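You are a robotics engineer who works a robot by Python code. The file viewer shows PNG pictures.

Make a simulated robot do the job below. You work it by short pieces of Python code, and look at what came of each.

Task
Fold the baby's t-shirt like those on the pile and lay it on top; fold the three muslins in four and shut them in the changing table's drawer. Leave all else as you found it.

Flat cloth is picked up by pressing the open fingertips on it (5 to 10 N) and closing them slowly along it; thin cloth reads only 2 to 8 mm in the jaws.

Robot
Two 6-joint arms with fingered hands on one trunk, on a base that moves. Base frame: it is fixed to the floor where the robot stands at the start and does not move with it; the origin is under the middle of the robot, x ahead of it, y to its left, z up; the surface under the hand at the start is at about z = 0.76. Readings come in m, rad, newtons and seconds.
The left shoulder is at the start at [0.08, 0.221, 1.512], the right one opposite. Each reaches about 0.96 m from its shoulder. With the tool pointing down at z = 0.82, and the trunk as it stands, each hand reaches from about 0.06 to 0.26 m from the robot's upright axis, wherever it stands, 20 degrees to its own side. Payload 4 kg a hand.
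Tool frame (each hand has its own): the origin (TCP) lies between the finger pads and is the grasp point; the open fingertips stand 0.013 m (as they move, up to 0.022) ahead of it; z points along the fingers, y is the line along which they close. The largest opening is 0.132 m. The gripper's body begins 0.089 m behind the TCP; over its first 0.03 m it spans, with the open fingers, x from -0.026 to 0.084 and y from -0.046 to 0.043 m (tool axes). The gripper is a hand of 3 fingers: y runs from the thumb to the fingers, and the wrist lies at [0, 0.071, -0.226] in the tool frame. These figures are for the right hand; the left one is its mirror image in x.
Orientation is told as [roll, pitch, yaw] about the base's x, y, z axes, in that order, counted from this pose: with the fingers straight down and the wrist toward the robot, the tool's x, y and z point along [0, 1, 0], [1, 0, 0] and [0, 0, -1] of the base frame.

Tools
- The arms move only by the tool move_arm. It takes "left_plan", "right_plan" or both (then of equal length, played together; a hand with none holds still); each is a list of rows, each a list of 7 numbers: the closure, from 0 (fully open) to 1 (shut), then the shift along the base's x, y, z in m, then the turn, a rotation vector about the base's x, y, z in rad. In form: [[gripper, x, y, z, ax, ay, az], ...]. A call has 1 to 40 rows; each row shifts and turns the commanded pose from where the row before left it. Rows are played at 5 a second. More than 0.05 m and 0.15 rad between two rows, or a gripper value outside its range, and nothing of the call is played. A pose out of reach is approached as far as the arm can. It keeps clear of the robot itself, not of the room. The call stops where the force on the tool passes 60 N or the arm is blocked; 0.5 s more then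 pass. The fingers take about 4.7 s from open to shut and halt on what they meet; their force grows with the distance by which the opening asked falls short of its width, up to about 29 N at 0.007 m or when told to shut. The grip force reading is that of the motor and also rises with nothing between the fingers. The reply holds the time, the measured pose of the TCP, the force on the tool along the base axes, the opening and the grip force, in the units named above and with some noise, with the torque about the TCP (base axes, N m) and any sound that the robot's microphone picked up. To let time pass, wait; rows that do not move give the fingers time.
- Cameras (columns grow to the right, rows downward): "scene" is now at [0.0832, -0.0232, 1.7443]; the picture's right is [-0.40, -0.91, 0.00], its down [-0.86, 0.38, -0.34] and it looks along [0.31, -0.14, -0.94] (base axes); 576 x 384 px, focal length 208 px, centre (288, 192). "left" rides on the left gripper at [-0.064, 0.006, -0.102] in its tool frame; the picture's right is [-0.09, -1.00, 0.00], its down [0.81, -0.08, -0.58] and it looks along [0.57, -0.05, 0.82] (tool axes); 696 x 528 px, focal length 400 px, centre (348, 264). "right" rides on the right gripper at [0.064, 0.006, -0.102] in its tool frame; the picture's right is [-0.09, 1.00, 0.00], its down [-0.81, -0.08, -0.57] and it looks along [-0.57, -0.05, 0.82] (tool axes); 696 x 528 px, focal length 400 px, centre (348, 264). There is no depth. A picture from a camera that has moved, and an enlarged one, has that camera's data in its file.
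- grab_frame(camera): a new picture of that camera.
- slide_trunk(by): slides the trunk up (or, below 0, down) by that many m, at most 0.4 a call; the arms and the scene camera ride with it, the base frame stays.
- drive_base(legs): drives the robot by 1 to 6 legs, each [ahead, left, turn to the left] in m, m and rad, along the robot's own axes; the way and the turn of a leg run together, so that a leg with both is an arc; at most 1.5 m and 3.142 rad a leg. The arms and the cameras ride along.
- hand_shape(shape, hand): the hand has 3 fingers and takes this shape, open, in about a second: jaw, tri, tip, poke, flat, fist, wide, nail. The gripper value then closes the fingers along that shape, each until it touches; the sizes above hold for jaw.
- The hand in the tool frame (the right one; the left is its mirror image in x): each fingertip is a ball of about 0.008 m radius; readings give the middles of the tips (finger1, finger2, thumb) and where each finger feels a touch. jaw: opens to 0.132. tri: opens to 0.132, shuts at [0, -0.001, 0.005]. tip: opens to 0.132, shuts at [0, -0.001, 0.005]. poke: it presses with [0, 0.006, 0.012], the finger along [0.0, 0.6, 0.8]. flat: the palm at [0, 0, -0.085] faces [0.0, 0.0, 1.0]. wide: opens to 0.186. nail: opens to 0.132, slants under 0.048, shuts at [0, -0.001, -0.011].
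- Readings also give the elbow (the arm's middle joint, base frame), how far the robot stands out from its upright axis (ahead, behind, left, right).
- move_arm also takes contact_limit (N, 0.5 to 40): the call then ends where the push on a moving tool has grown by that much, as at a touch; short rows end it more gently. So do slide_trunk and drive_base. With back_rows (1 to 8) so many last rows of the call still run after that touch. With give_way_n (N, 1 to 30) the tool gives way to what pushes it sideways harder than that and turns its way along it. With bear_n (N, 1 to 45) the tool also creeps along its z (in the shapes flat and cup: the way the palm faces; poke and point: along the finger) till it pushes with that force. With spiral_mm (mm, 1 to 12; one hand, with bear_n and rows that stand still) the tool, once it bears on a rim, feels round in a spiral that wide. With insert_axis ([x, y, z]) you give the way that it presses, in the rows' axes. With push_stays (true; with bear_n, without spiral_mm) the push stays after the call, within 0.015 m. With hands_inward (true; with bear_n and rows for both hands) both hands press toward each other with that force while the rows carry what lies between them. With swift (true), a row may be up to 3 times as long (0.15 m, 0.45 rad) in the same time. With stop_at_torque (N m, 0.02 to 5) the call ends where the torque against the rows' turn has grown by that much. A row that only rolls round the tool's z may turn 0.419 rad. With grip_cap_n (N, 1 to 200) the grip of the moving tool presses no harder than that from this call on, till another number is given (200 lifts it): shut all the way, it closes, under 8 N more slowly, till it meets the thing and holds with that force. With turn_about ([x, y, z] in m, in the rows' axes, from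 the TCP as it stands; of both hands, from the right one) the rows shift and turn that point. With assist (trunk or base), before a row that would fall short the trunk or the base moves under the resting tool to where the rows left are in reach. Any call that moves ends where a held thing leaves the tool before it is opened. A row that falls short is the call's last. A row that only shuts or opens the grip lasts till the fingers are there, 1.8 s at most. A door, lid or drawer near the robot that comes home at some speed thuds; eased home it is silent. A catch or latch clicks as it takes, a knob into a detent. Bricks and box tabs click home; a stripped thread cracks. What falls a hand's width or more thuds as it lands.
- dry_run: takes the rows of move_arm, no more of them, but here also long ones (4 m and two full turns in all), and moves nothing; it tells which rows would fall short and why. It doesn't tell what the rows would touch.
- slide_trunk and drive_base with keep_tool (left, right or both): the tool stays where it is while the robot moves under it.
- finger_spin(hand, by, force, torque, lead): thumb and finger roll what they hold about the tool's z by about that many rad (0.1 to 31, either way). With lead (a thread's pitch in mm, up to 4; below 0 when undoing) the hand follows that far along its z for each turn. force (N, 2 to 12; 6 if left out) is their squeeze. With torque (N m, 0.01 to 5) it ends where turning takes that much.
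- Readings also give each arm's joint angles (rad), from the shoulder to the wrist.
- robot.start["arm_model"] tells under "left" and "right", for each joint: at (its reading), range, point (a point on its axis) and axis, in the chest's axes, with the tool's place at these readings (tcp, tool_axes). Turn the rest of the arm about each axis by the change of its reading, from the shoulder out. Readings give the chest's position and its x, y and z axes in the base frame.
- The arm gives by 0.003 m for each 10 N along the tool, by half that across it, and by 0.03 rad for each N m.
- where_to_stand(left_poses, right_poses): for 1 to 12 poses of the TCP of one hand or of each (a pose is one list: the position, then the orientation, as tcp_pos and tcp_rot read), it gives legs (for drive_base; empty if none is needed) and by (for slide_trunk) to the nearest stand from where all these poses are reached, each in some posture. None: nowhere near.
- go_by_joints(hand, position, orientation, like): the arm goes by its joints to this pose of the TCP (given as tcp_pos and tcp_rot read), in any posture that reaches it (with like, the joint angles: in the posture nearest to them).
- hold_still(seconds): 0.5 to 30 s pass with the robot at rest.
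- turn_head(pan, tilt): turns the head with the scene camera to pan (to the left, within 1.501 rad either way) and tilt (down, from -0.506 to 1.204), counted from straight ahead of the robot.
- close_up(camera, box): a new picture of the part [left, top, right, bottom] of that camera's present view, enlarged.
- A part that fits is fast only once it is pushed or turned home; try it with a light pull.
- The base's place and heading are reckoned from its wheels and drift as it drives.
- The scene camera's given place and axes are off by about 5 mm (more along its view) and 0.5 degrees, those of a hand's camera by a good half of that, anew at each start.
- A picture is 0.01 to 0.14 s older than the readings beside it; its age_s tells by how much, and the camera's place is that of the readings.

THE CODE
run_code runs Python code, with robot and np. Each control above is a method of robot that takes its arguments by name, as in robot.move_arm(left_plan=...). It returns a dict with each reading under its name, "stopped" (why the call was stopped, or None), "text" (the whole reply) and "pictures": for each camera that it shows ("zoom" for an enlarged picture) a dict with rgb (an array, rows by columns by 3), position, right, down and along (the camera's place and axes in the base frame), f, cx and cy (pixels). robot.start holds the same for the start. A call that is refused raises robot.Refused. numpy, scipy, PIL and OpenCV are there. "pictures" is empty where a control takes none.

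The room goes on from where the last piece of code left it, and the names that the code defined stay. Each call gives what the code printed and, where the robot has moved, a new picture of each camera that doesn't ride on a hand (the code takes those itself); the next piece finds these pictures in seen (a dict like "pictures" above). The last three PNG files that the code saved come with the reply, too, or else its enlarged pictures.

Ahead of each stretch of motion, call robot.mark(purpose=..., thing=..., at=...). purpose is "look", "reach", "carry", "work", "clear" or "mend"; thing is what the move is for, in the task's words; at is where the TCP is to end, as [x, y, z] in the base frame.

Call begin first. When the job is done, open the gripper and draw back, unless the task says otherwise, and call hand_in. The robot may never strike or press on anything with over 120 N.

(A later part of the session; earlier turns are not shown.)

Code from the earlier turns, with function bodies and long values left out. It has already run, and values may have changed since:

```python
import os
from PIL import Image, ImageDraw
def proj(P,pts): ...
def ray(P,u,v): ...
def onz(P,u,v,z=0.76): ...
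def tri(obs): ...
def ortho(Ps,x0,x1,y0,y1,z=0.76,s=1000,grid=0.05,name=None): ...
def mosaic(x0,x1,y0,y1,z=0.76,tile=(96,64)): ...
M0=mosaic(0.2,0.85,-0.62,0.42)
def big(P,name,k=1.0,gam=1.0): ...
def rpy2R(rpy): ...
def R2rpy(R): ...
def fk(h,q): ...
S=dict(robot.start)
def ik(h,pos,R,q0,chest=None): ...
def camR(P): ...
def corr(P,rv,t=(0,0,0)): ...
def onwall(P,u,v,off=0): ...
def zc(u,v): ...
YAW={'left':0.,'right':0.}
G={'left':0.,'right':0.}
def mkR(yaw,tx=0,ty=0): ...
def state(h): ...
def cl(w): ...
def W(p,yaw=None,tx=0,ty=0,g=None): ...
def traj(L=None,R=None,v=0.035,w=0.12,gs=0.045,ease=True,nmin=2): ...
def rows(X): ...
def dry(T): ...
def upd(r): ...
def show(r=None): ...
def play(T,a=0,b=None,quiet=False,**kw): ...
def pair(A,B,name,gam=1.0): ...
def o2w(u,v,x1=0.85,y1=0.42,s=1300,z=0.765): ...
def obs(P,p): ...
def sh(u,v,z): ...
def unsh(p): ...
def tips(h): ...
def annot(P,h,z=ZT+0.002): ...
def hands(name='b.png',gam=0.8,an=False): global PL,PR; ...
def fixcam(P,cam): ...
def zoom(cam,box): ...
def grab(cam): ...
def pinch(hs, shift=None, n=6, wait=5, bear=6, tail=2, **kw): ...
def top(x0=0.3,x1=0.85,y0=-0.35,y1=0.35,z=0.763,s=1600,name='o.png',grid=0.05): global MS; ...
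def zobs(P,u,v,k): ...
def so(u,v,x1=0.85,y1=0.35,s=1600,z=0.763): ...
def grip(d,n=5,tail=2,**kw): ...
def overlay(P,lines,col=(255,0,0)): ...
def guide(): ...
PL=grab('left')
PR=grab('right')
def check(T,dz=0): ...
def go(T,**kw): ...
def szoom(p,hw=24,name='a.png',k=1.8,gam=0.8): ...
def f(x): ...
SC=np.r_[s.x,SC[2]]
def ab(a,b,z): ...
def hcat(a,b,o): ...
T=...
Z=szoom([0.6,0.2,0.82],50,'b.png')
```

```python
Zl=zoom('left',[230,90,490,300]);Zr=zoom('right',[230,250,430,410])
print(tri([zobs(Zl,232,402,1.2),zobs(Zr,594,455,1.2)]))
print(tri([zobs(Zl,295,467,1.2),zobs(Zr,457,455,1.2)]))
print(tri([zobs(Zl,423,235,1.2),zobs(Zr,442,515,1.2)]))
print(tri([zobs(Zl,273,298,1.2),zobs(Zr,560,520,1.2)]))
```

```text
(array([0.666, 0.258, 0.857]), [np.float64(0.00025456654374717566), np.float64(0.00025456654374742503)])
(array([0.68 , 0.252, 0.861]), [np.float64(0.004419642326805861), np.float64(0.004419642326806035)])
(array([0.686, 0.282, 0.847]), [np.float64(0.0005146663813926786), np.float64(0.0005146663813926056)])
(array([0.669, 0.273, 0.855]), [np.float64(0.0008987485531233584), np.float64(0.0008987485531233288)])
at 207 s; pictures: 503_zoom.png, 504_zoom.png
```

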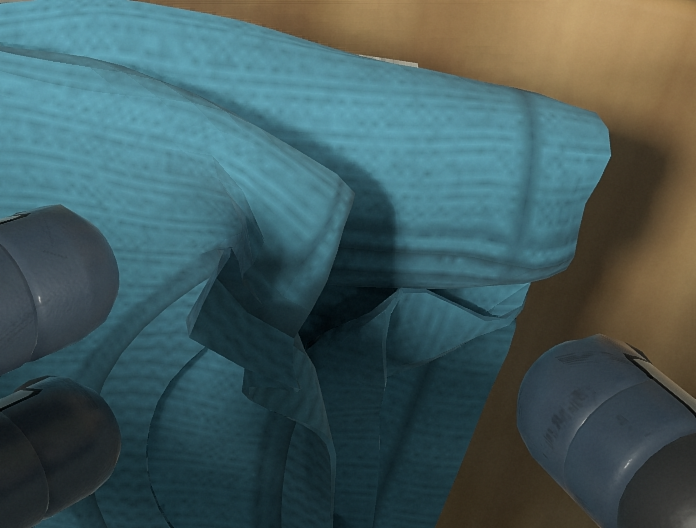

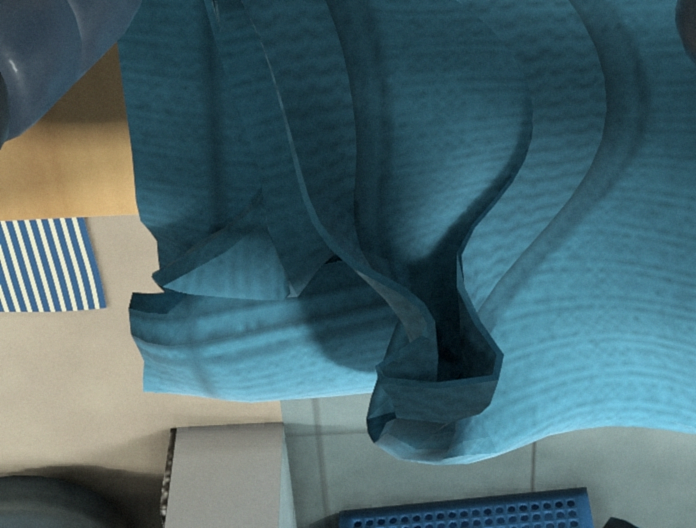

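```python
robot.mark(purpose='mend',thing="baby's t-shirt",at=[0.673,0.26,0.858])
T=traj(L=[W((0.676,0.264,0.885),-174,g=cl(0.034)),W((0.673,0.260,0.859),-174,g=cl(0.032))],R=[W((0.65,0.09,0.91),184,g=cl(0.035)),W((0.60,0.0,0.91),180,g=cl(0.028))],v=0.022,w=0.08)
r=go(T)
r=grip({'left':1.0},n=3,tail=1)
hands('a.png')
T=traj(L=[W((0.687,0.258,0.862),ty=10),W((0.704,0.256,0.853),ty=20)],v=0.008,w=0.07)
r=go(T)
hands('b.png')
```

```text
left rows 11 err 0.000@3 qmin [-0.17  0.51  1.39 -0.19 -1.35 -2.89] qmax [-0.14  0.59  1.45 -0.18 -1.25 -2.87] dq 0.02 wrist x 0.60..0.62
right rows 11 err 0.000@9 qmin [-0.41  0.38  1.16 -0.19 -1.47 -2.98] qmax [-0.2   0.72  1.78 -0.13 -1.25 -2.83] dq 0.09 wrist x 0.53..0.62
left [0.674 0.26  0.859] yaw -173.6 tilt -0.2 -0.1 F [0.7, 0.0, 0.0] w 0.0307 gf 0.0 q [-0.17  0.5   1.42 -0.19 -1.25 -2.86]
right [ 0.6  -0.    0.91] yaw 180.2 tilt -0.1 -0.1 F [0.5, 0.5, 0.2] w 0.0281 gf 0.0 q [-0.21  0.38  1.79 -0.13 -1.47 -2.98]
left [0.673 0.26  0.859] yaw -173.6 tilt -0.2 -0.1 F [0.7, 0.0, 0.1] w 0.0067 gf 29.1 q [-0.17  0.5   1.42 -0.19 -1.25 -2.86]
right [ 0.6  -0.    0.91] yaw 180.2 tilt -0.1 -0.1 F [0.6, 0.1, 0.2] w 0.0281 gf 0.1 q [-0.21  0.38  1.78 -0.13 -1.47 -2.98]
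left rows 8 err 0.000@3 qmin [-0.17  0.51  0.71 -0.19 -1.34 -2.88] qmax [-0.14  0.91  1.41 -0.13 -1.24 -2.86] dq 0.14 wrist x 0.60..0.71
left [0.703 0.256 0.852] yaw -173.8 tilt -0.1 20.3 F [-0.8, 0.7, 0.6] w 0.0055 gf 28.9 q [-0.14  0.9   0.74 -0.12 -1.3  -2.88]
right [ 0.6  -0.    0.91] yaw 180.2 tilt -0.1 -0.1 F [0.5, 0.3, 0.1] w 0.0281 gf 0.0 q [-0.21  0.38  1.79 -0.13 -1.47 -2.98]
at 215 s; pictures: scene, a.png, b.png
```

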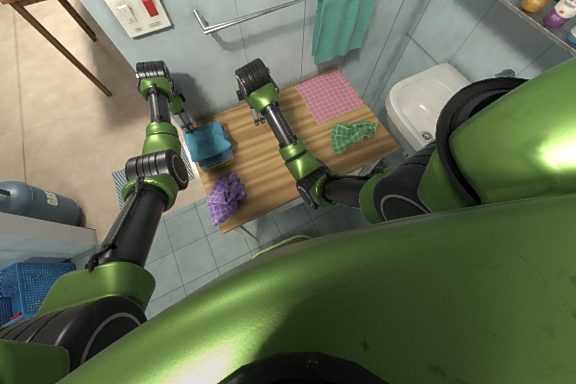

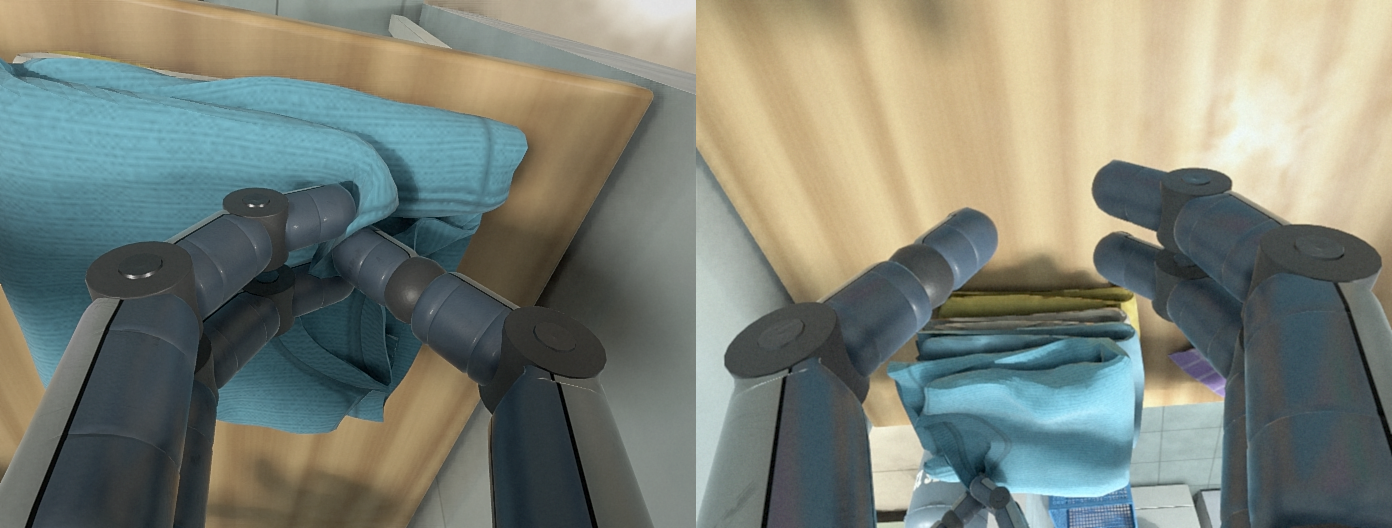

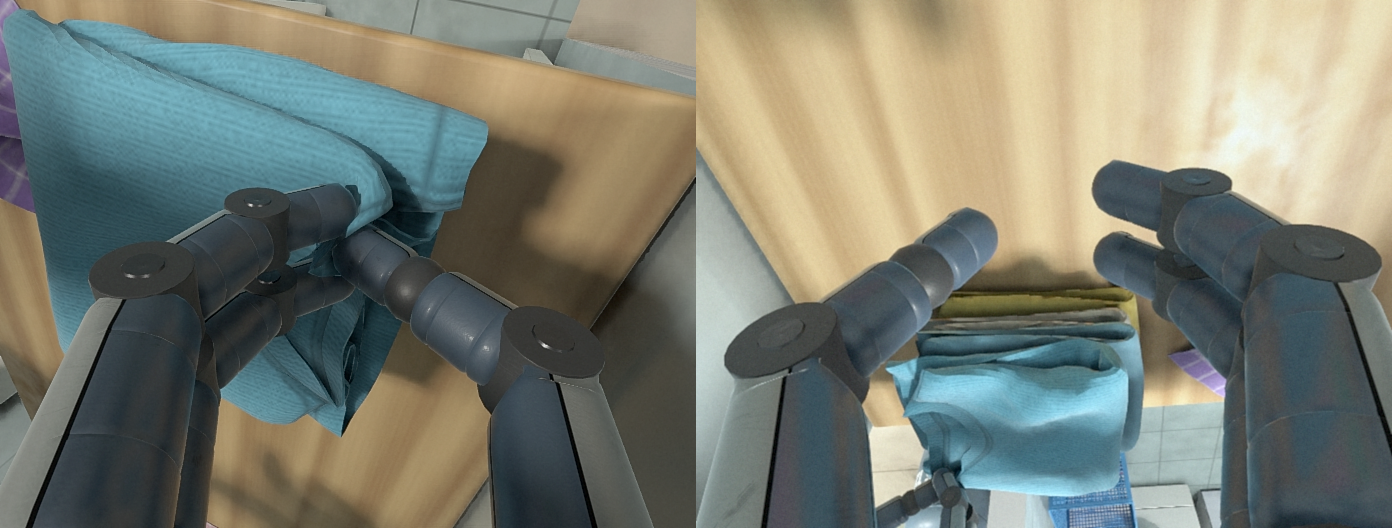

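```python
robot.mark(purpose='clear',thing="baby's t-shirt",at=[0.56,0.10,0.92])
T=traj(L=[W((0.709,0.256,0.858),ty=16,g=cl(0.016)),W((0.712,0.255,0.885),ty=6,g=cl(0.022)),W((0.66,0.20,0.92),-176,ty=0,g=cl(0.028)),W((0.56,0.06,0.91),-178,g=cl(0.028))],
       R=[W((0.60,-0.02,0.91),178),W((0.595,-0.06,0.91),175),W((0.585,-0.13,0.91),170),W((0.57,-0.19,0.91),165)],v=0.025,w=0.08)
check(T)
r=play(T,0,9)
hands('a.png')
r=play(T,9)
top(0.25,0.85,-0.56,0.34,s=1400)
Z=szoom([0.63,0.2,0.82],40,'b.png')
```

```text
left rows 18 err 0.000@1 qmin [-0.59  0.47  0.7  -0.39 -1.51 -2.88] qmax [-0.14  0.91  1.64 -0.12 -1.28 -2.61] dq 0.15 wrist x 0.49..0.72
right rows 18 err 0.018@16 qmin [-0.2   0.31  1.78 -0.13 -1.5  -3.  ] qmax [ 0.14  0.38  1.88 -0.1  -1.47 -2.98] dq 0.04 wrist x 0.51..0.53
left [0.673 0.213 0.918] yaw -175.6 tilt -0.0 0.1 F [0.1, 0.5, -0.3] w 0.0258 gf 0.1 q [-0.25  0.58  1.48 -0.21 -1.39 -2.85]
right [ 0.589 -0.107  0.91 ] yaw 170.9 tilt 0.1 0.2 F [-0.4, 0.5, 0.3] w 0.0281 gf 0.0 q [-0.    0.33  1.85 -0.1  -1.5  -3.01]
left [0.629 0.159 0.92 ] yaw -176.8 tilt -0.1 -0.4 F [0.6, 0.7, 0.0] w 0.0258 gf 0.0 q [-0.36  0.51  1.6  -0.27 -1.45 -2.78]
right [ 0.584 -0.132  0.909] yaw 168.2 tilt 0.2 0.3 F [0.5, 0.0, 0.1] w 0.0281 gf 0.1 q [ 0.04  0.32  1.86 -0.1  -1.5  -3.01]
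at 220 s; pictures: scene, a.png, o.png, b.png
```

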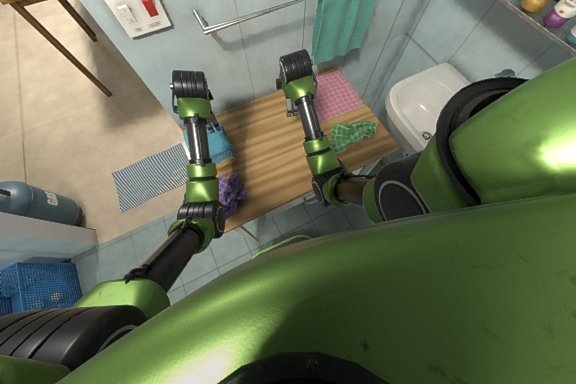

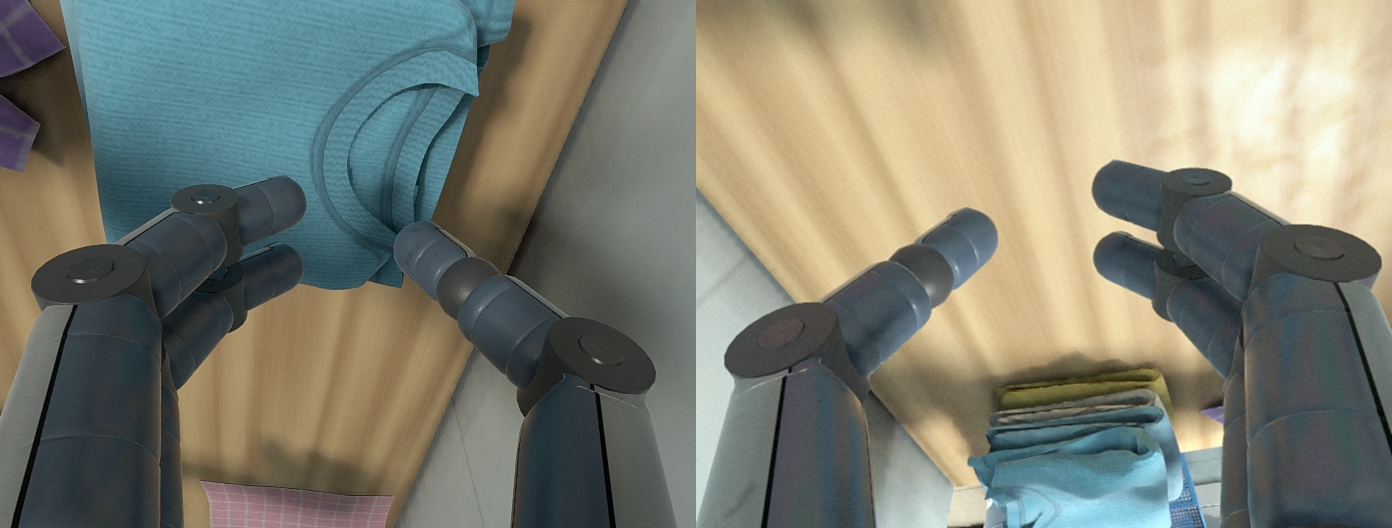

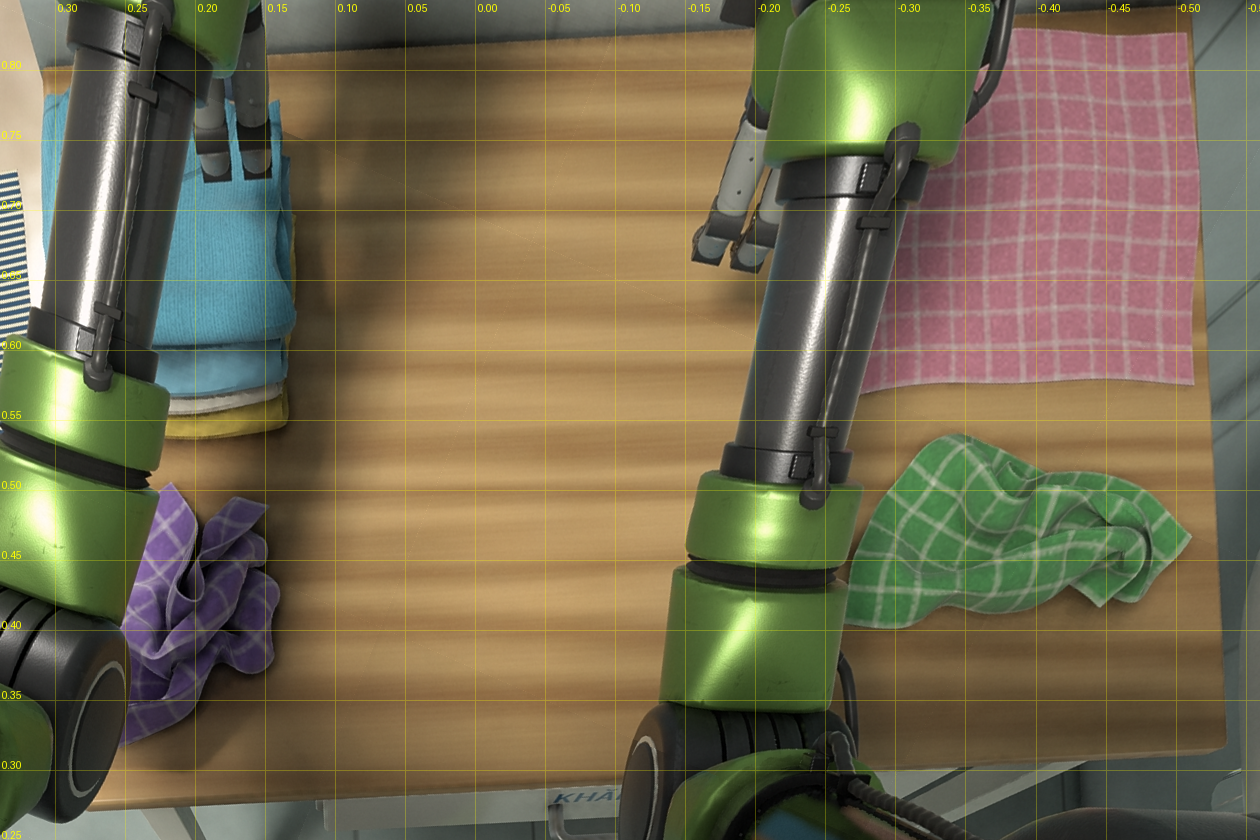

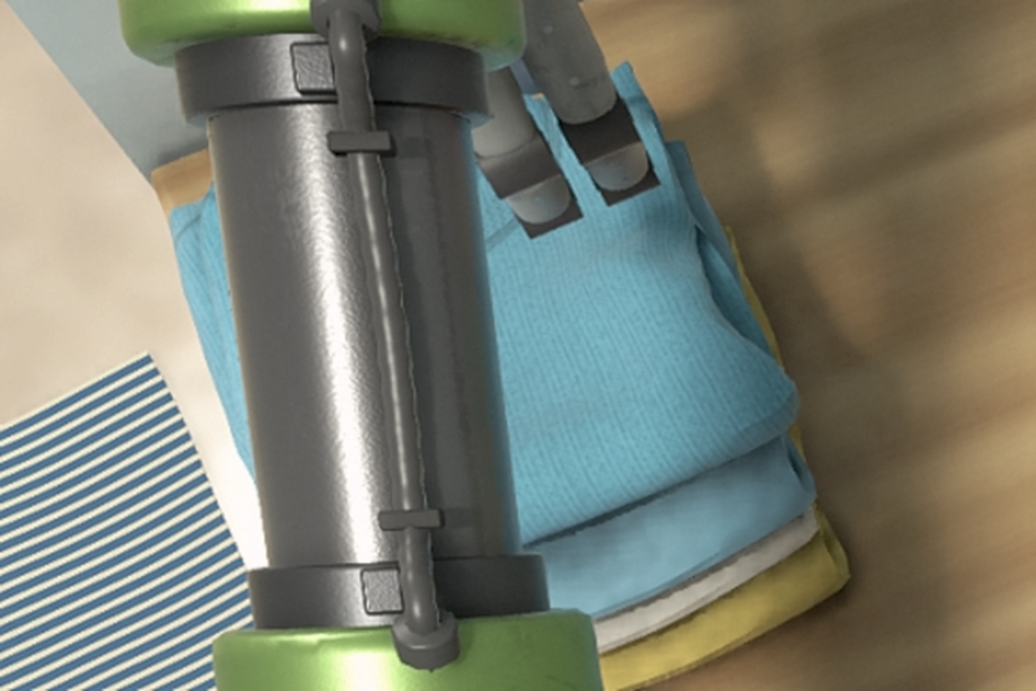

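```python
Pa=corr(M0[0],SC);Pb=grab('scene')
ims=[]
for z in (0.75,0.80,0.85):
    a=ortho([Pa],0.25,0.95,-0.9,-0.45,z=z,s=600,grid=0.1);b=ortho([Pb],0.25,0.95,-0.9,-0.45,z=z,s=600,grid=0.1)
    ims.append(np.vstack([np.array(a),np.array(b)]))
Image.fromarray(np.hstack(ims)).resize((1215,1260)).save('a.png')
print(S['right_elbow'],S['stands out'])
```

```text
[0.214, -0.103, 0.969] [0.71, 0.29, 0.31, 0.34]
at 220 s; pictures: a.png
```

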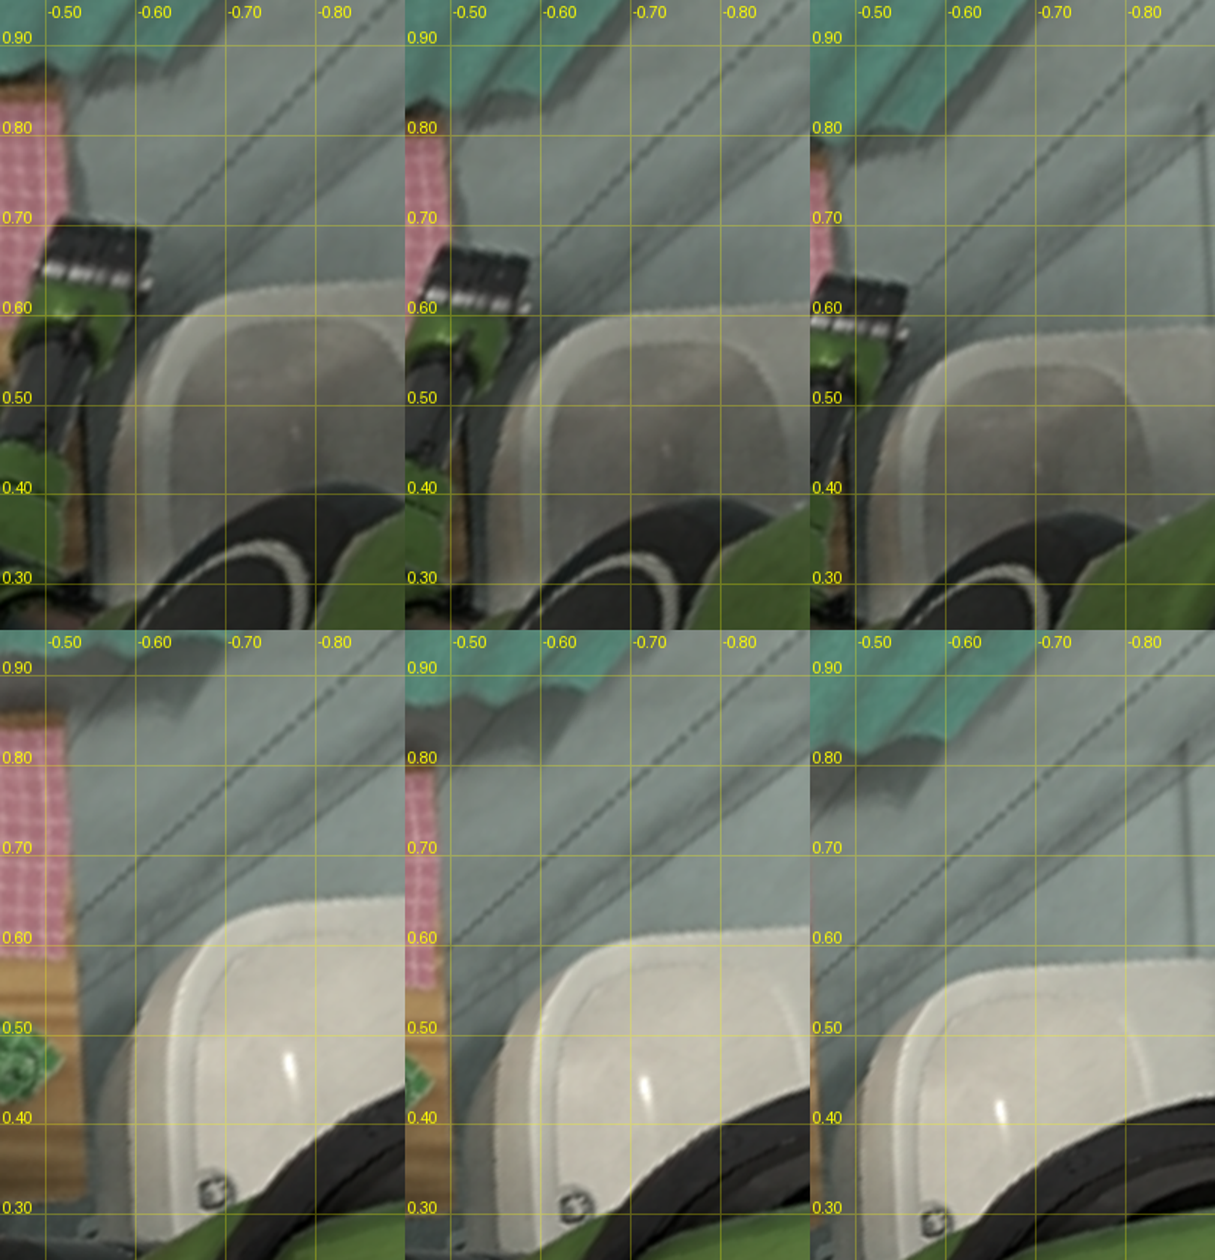

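```python
robot.mark(purpose='reach',thing="pink muslin",at=[0.595,-0.483,0.775])
r=robot.drive_base(legs=[[0.01,-0.195,0]]);upd(r);show(r);print(S['robot x, y, heading'])
T=traj(L=[W((0.60,-0.18,0.88),-182),W((0.588,-0.277,0.815),-185,g=cl(0.026))],R=[W((0.588,-0.42,0.875),155),W((0.594,-0.483,0.815),150,g=cl(0.026))],v=0.03,w=0.1)
dry(T)
r=go(T)
hands('a.png',an=True)
ortho([PL],0.53,0.68,-0.54,-0.22,z=0.762,s=3000,name='ol.png',grid=0.02)
ortho([PR],0.53,0.68,-0.54,-0.22,z=0.762,s=3000,name='or.png',grid=0.02)
def vcat(a,b,o):
    Image.fromarray(np.vstack([np.array(Image.open(a)),np.array(Image.open(b))])).save(o)
    for n in (a,b):
        if n!=o: os.remove(n)
vcat('ol.png','or.png','ol.png')
```

```text
left [ 0.638 -0.037  0.92 ] yaw -176.8 tilt -0.1 -0.4 F [0.9, 0.5, -0.2] w 0.0258 gf 0.1 q [-0.36  0.51  1.6  -0.27 -1.45 -2.78]
right [ 0.593 -0.328  0.908] yaw 168.1 tilt 0.4 0.1 F [0.3, -0.1, 0.1] w 0.0281 gf 0.1 q [ 0.04  0.32  1.86 -0.1  -1.5  -3.01]
[-0.0097, -0.0694, -0.007]
every row is in reach
left fingertips at the last pose, as now bent (base frame): [[0.568, -0.262, 0.809], [0.566, -0.286, 0.81], [0.611, -0.278, 0.81]]
right fingertips at the last pose, as now bent (base frame): [[0.569, -0.482, 0.81], [0.581, -0.461, 0.811], [0.614, -0.494, 0.812]]
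left rows 12 err 0.000@11 qmin [-0.75  0.52  0.95 -0.46 -1.45 -2.78] qmax [-0.36  0.7   1.59 -0.27 -1.12 -2.38] dq 0.10 wrist x 0.52..0.57
right rows 12 err 0.002@0 qmin [ 0.04  0.31  1.57 -0.15 -1.49 -3.  ] qmax [ 0.32  0.33  1.86 -0.1  -1.21 -2.94] dq 0.05 wrist x 0.52..0.54
left [ 0.587 -0.276  0.815] yaw -184.8 tilt 0.2 0.2 F [1.0, 0.3, 0.3] w 0.0249 gf 0.3 q [-0.75  0.7   0.96 -0.46 -1.13 -2.38]
right [ 0.594 -0.482  0.816] yaw 150.1 tilt 0.2 0.1 F [0.0, 0.6, 0.5] w 0.0264 gf 0.0 q [ 0.32  0.32  1.58 -0.13 -1.22 -2.94]
at 226 s; pictures: scene, a.png, ol.png
```

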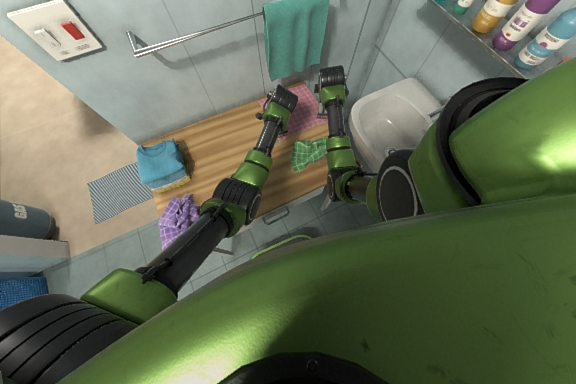

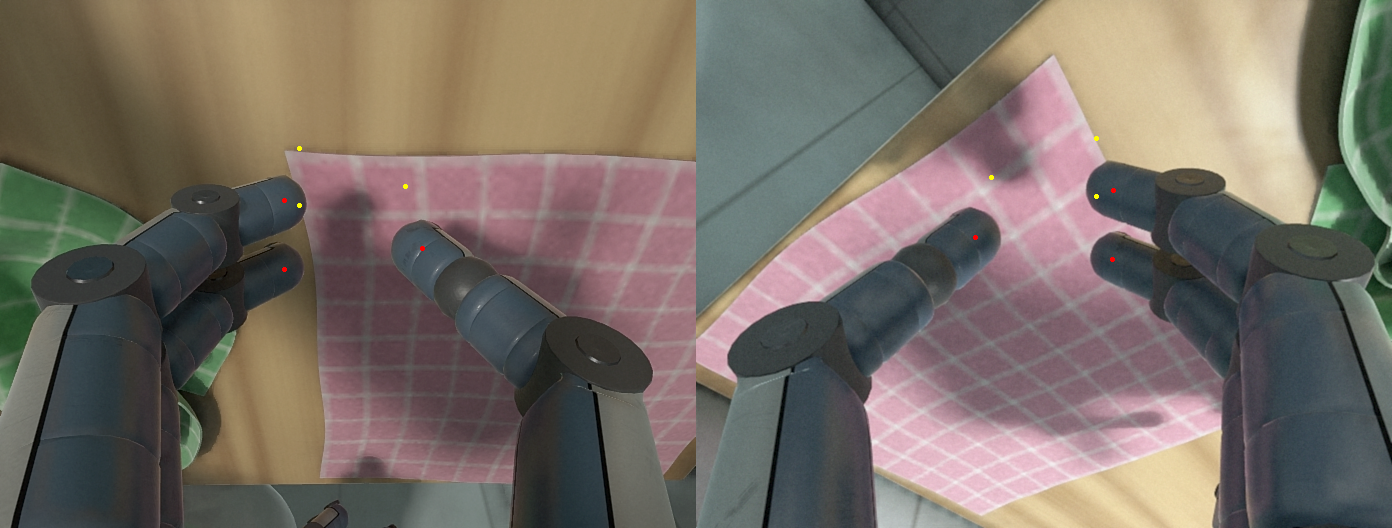

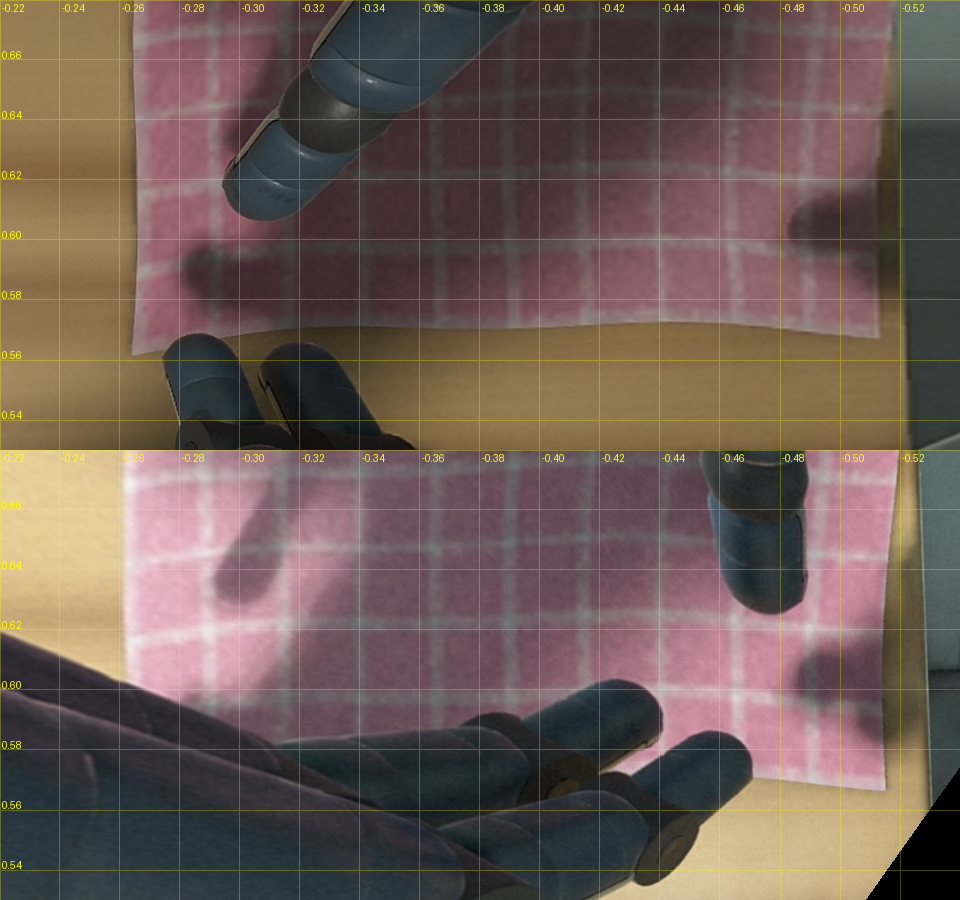

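```python
T=traj(L=[W((0.587,-0.283,0.784),-185,g=cl(0.026))],R=[W((0.591,-0.493,0.784),150,g=cl(0.026))],v=0.02)
r=go(T,quiet=True)
r=pinch(['left','right'],shift={'left':(0.016,-0.001),'right':(0.014,-0.008)},n=7,wait=6,tail=1)
robot.mark(purpose='carry',thing="pink muslin",at=[0.42,0.0,0.99])
T=traj(L=[W((0.603,-0.284,0.79)),W((0.607,-0.28,0.84))],R=[W((0.605,-0.50,0.79)),W((0.609,-0.495,0.84))],v=0.02)
r=go(T)
hands('a.png')
big(zoom('left',[260,130,460,310]),'b.png',1.1,0.8)
big(zoom('right',[240,110,440,290]),'c.png',1.1,0.8);hcat('b.png','c.png','b.png')
```

```text
left rows 4 err 0.000@3 qmin [-0.76  0.7   0.81 -0.49 -1.12 -2.38] qmax [-0.75  0.73  0.95 -0.46 -1.02 -2.32] dq 0.05 wrist x 0.52..0.52
right rows 4 err 0.000@1 qmin [ 0.32  0.31  1.5  -0.13 -1.21 -2.95] qmax [ 0.34  0.32  1.57 -0.13 -1.12 -2.94] dq 0.03 wrist x 0.53..0.54
STOPPED stopped in row 10 (left hand): the held thing left the tool; the commanded pose is now the measured one
left [ 0.592 -0.283  0.771] yaw -185.3 tilt -0.0 -0.2 F [0.1, -0.2, 0.8] w 0.0075 gf 24.2 q [-0.75  0.74  0.75 -0.51 -0.97 -2.3 ]
right [ 0.596 -0.496  0.772] yaw 150.1 tilt -0.3 -0.1 F [-0.2, -0.1, 0.9] w 0.0075 gf 23.5 q [ 0.34  0.32  1.46 -0.13 -1.08 -2.95]
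left rows 6 err 0.000@4 qmin [-0.75  0.75  0.72 -0.51 -1.12 -2.42] qmax [-0.73  0.78  0.91 -0.44 -0.96 -2.29] dq 0.06 wrist x 0.52..0.54
right rows 6 err 0.000@0 qmin [ 0.33  0.32  1.44 -0.13 -1.25 -2.96] qmax [ 0.34  0.39  1.55 -0.12 -1.07 -2.95] dq 0.04 wrist x 0.54..0.55
STOPPED stopped in row 5 (right hand): the held thing left the tool; the commanded pose is now the measured one
left [ 0.607 -0.282  0.824] yaw -185.3 tilt 0.1 -0.2 F [0.6, 0.2, 0.1] w 0.0 gf 2.6 q [-0.74  0.76  0.87 -0.46 -1.08 -2.39]
right [ 0.608 -0.498  0.824] yaw 150.1 tilt 0.2 0.0 F [-0.2, -0.4, 0.1] w 0.0 gf 2.8 q [ 0.34  0.38  1.52 -0.12 -1.21 -2.96]
at 232 s; pictures: scene, a.png, b.png
```

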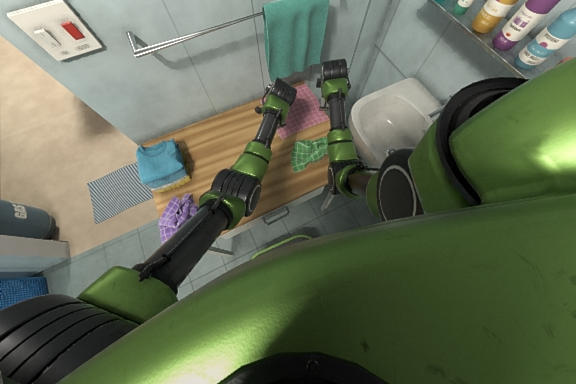

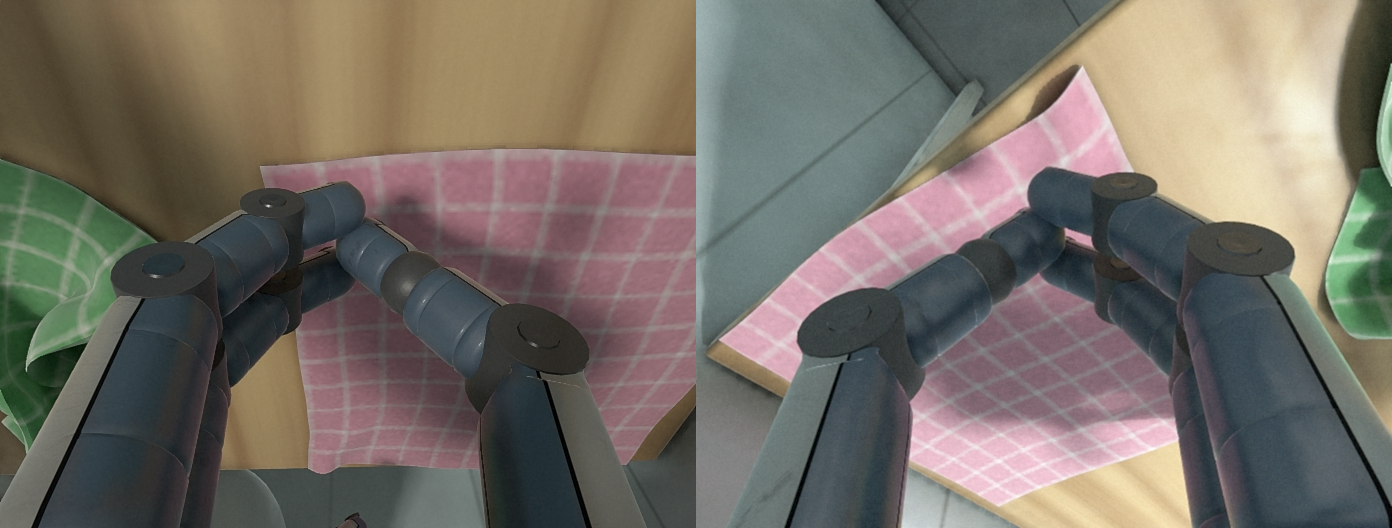

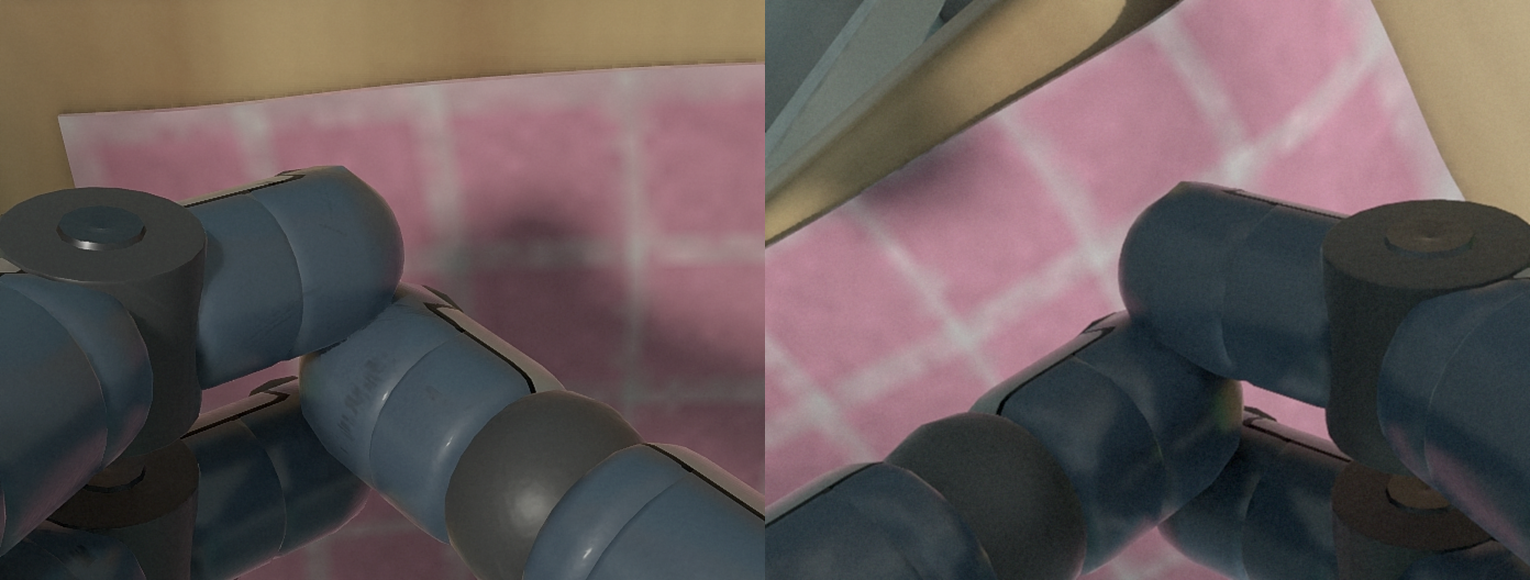

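```python
print('L corner',onz(PL,261,166,0.762),'R corner',tri([(PL,322,473),(PR,386,66)]))
ortho([PL],0.53,0.68,-0.54,-0.22,z=0.762,s=3000,name='ol.png',grid=0.02)
ortho([PR],0.53,0.68,-0.54,-0.22,z=0.762,s=3000,name='or.png',grid=0.02);vcat('ol.png','or.png','ol.png')
print(S['left_fingertips'],S['right_fingertips'])
```

```text
L corner [ 0.569 -0.279  0.762] R corner (array([ 0.58 , -0.522,  0.765]), [np.float64(0.005649373838890006), np.float64(0.005649373838890006)])
[[-0.0124, 0.0044, 0.0056], [0.012, 0.0042, 0.0054], [0.0001, -0.0035, 0.0038]] [[0.0122, 0.0045, 0.0043], [-0.0116, 0.0037, 0.0057], [0.0004, -0.0035, 0.0013]]
at 232 s; pictures: ol.png
```

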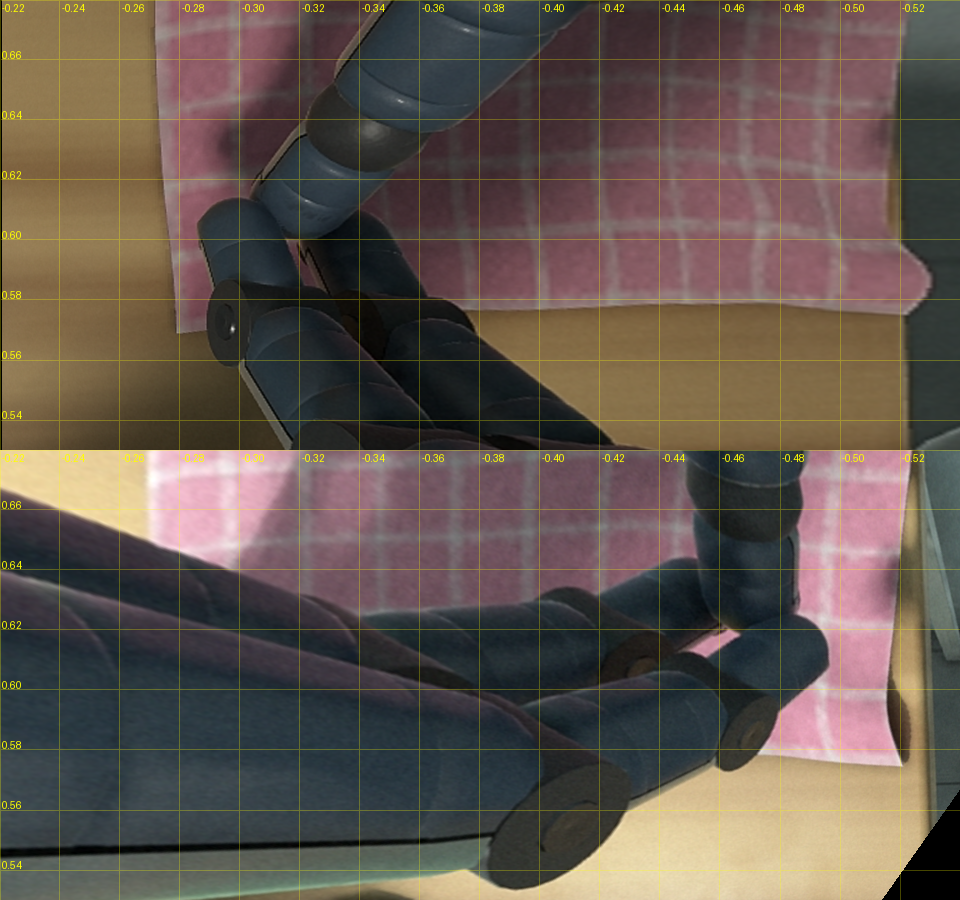

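```python
import inspect
print(G,YAW)
top(0.25,0.9,-0.6,0.36,0.762,1100,'o.png')
```

```text
{'left': 1.0, 'right': 1.0} {'left': np.float64(-3.2341813071729195), 'right': np.float64(2.6199979999986667)}
at 232 s; pictures: o.png
```

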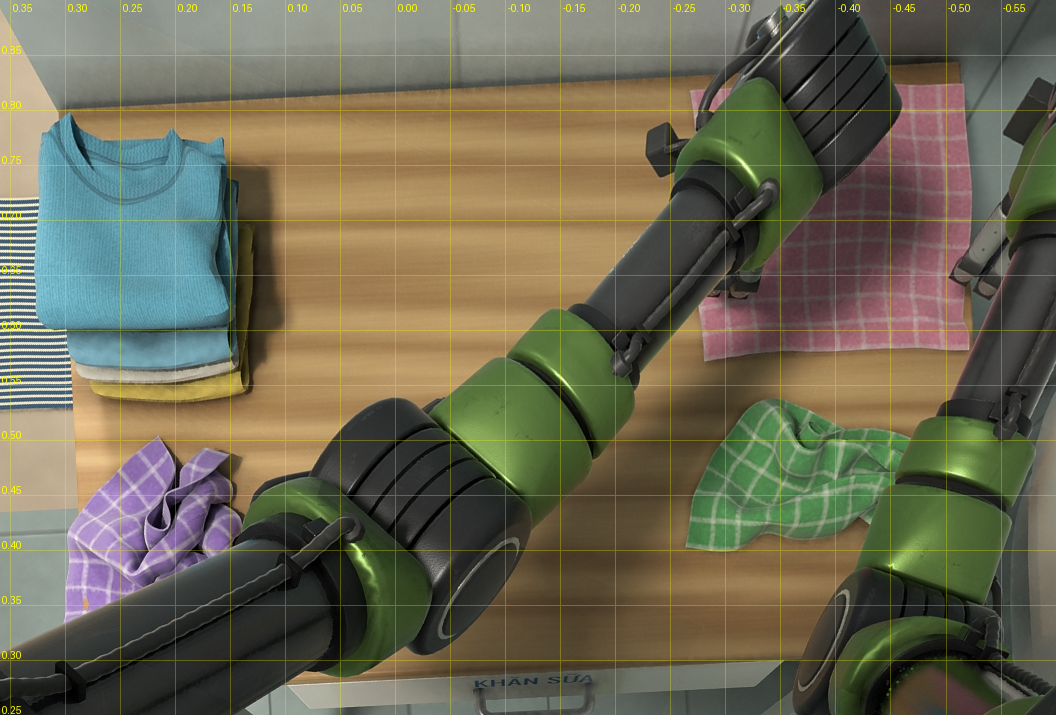

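```python
hands('b.png',an=True)
show()
print(tips('left').round(4),tips('right').round(4))
```

```text
left [ 0.607 -0.282  0.824] yaw -185.3 tilt 0.1 -0.2 F [0.6, 0.2, 0.1] w 0.0 gf 2.6 q [-0.74  0.76  0.87 -0.46 -1.08 -2.39]
right [ 0.608 -0.498  0.824] yaw 150.1 tilt 0.2 0.0 F [-0.2, -0.4, 0.1] w 0.0 gf 2.8 q [ 0.34  0.38  1.52 -0.12 -1.21 -2.96]
[[ 0.604 -0.269  0.818]
 [ 0.602 -0.294  0.818]
 [ 0.61  -0.282  0.82 ]] [[ 0.598 -0.506  0.819]
 [ 0.611 -0.486  0.818]
 [ 0.611 -0.5    0.822]]
at 232 s; pictures: b.png
```

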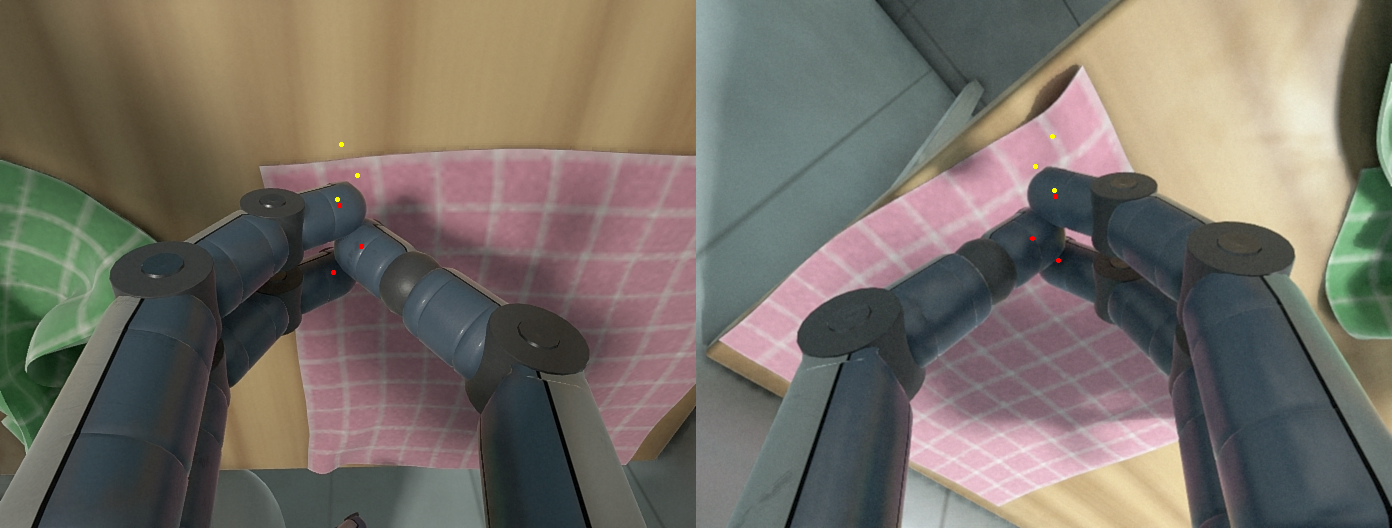

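```python
robot.mark(purpose='reach',thing='pink muslin, two near corners',at=[0.608,-0.299,0.772])
g=cl(0.042)
T=traj(L=[W((0.608,-0.298,0.80),-183,g=g),W((0.609,-0.299,0.783),-183,g=g)],R=[W((0.611,-0.495,0.80),151,g=g),W((0.611,-0.495,0.783),151,g=g)])
go(T)
r=pinch(['left','right'],n=11,wait=5,bear=8,tail=2)
print(r['text'])
hands('b.png')
```

```text
left rows 10 err 0.000@2 qmin [-0.75  0.77  0.48 -0.56 -1.08 -2.39] qmax [-0.73  0.9   0.85 -0.46 -0.9  -2.19] dq 0.11 wrist x 0.54..0.54
right rows 10 err 0.000@3 qmin [ 0.33  0.36  1.42 -0.12 -1.21 -2.97] qmax [ 0.34  0.38  1.51 -0.12 -1.09 -2.96] dq 0.04 wrist x 0.55..0.55
left [ 0.609 -0.299  0.783] yaw -183.0 tilt -0.2 0.3 F [0.5, 0.6, 0.6] w 0.0409 gf 0.1 q [-0.75  0.89  0.52 -0.55 -0.92 -2.2 ]
right [ 0.611 -0.495  0.783] yaw 151.1 tilt 0.1 -0.2 F [-0.4, -0.2, 0.6] w 0.0409 gf 0.1 q [ 0.33  0.36  1.43 -0.12 -1.09 -2.96]
STOPPED stopped in row 7 (left hand): the held thing left the tool; the commanded pose is now the measured one
left [ 0.611 -0.301  0.776] yaw -183.0 tilt -0.3 0.2 F [2.3, 0.7, 8.0] w 0.0365 gf 0.0 q [-0.75  0.95  0.38 -0.58 -0.84 -2.14]
right [ 0.612 -0.495  0.776] yaw 151.1 tilt 0.1 -0.3 F [1.4, -1.4, 6.6] w 0.038 gf 0.0 q [ 0.33  0.36  1.4  -0.12 -1.07 -2.96]
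clock: 236.6
left_tcp_pos: [0.6107, -0.3006, 0.7757]
left_tcp_rot: [0.005, -0.004, 3.089]
left_force: [2.3, 0.7, 8.0]
left_mean force: [-0.11, 0.46, 3.35]
left_ft_torque: [-0.01, 0.24, -0.03]
left_width: 0.0365
left_grip_force: 0.0
left_shape: jaw
left_fingertips: [[-0.0124, 0.0269, 0.0051], [0.0118, 0.028, 0.0057], [0.0001, -0.0266, 0.0038]]
left_joint angles: [-0.752, 0.946, 0.0, 0.377, -0.583, -0.843, -2.145]
left_elbow: [0.306, -0.073, 1.123]
right_tcp_pos: [0.612, -0.4955, 0.7756]
right_tcp_rot: [-0.004, 0.004, 2.637]
right_force: [1.4, -1.4, 6.6]
right_mean force: [-0.49, 0.14, 3.45]
right_ft_torque: [0.12, 0.11, 0.01]
right_width: 0.038
right_grip_force: 0.0
right_shape: jaw
right_fingertips: [[0.0112, 0.0287, 0.0056], [-0.0115, 0.0286, 0.0064], [0.0, -0.0271, 0.0048]]
right_joint angles: [0.333, 0.36, 0.0, 1.401, -0.119, -1.066, -2.957]
right_elbow: [0.224, -0.347, 0.975]
left joints allow a turn about the tool's z of: [0.524, 0.0]
right joints allow a turn about the tool's z of: [3.316, 0.0]
trunk travel left (down, up): [-0.564, 0.276]
robot x, y, heading: [-0.0096, -0.0695, -0.005]
stands out: [0.69, 0.29, 0.32, 0.5]
chest position: [-0.0106, -0.0703, 1.3123]
chest axes: [[1.0, -0.0059, -0.001], [0.0059, 1.0, 0.0006], [0.001, -0.0006, 1.0]]
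head pan, tilt: [-0.415, 1.223]
stopped in row 7 (left hand): the held thing left the tool; the commanded pose is now the measured one
at 237 s; pictures: scene, b.png
```

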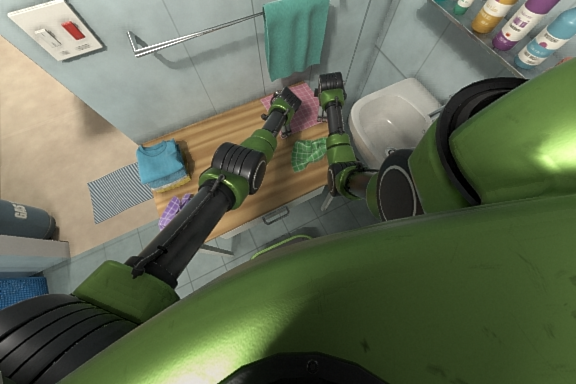

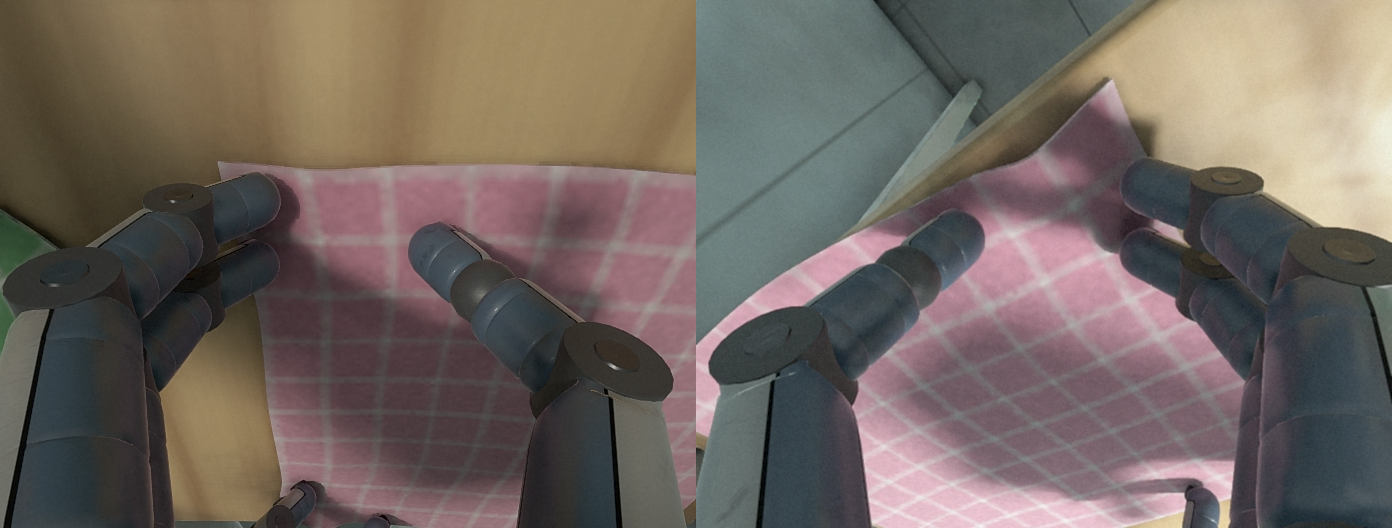

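```python
robot.mark(purpose='work',thing='pink muslin, pinch the near corners',at=[0.611,-0.30,0.773])
G['left']=cl(0.037);G['right']=cl(0.038)
def axis_thumb(h):
    t=tips(h);d=t[2]-t[:2].mean(0);d[2]=0;d/=np.linalg.norm(d);return np.cross([0,0,1],d)
pl={}
for h in ('left','right'):
    a=axis_thumb(h)*0.035/2
    pl[h+'_plan']=[[G[h],0,0,0,*map(float,a)]]*2+[[G[h],0,0,0,0,0,0]]*3
r=robot.move_arm(bear_n=8,**pl);upd(r);show(r)
print(S['left_ft_torque'],S['right_ft_torque']);print(tips('left').round(4),tips('right').round(4))
```

```text
left [ 0.608 -0.3    0.773] yaw -183.1 tilt -0.4 1.9 F [-0.7, 0.2, 2.7] w 0.0313 gf 4.9 q [-0.75  1.01  0.24 -0.58 -0.79 -2.12]
right [ 0.612 -0.495  0.775] yaw 151.1 tilt 0.8 1.2 F [-0.4, -0.1, 7.1] w 0.0374 gf 0.1 q [ 0.34  0.38  1.38 -0.11 -1.09 -2.96]
[-0.04, 0.07, 0.01] [-0.07, -0.15, -0.01]
[[ 0.586 -0.287  0.769]
 [ 0.585 -0.311  0.769]
 [ 0.624 -0.301  0.771]] [[ 0.582 -0.492  0.771]
 [ 0.593 -0.471  0.77 ]
 [ 0.635 -0.508  0.77 ]]
at 238 s; pictures: scene
```

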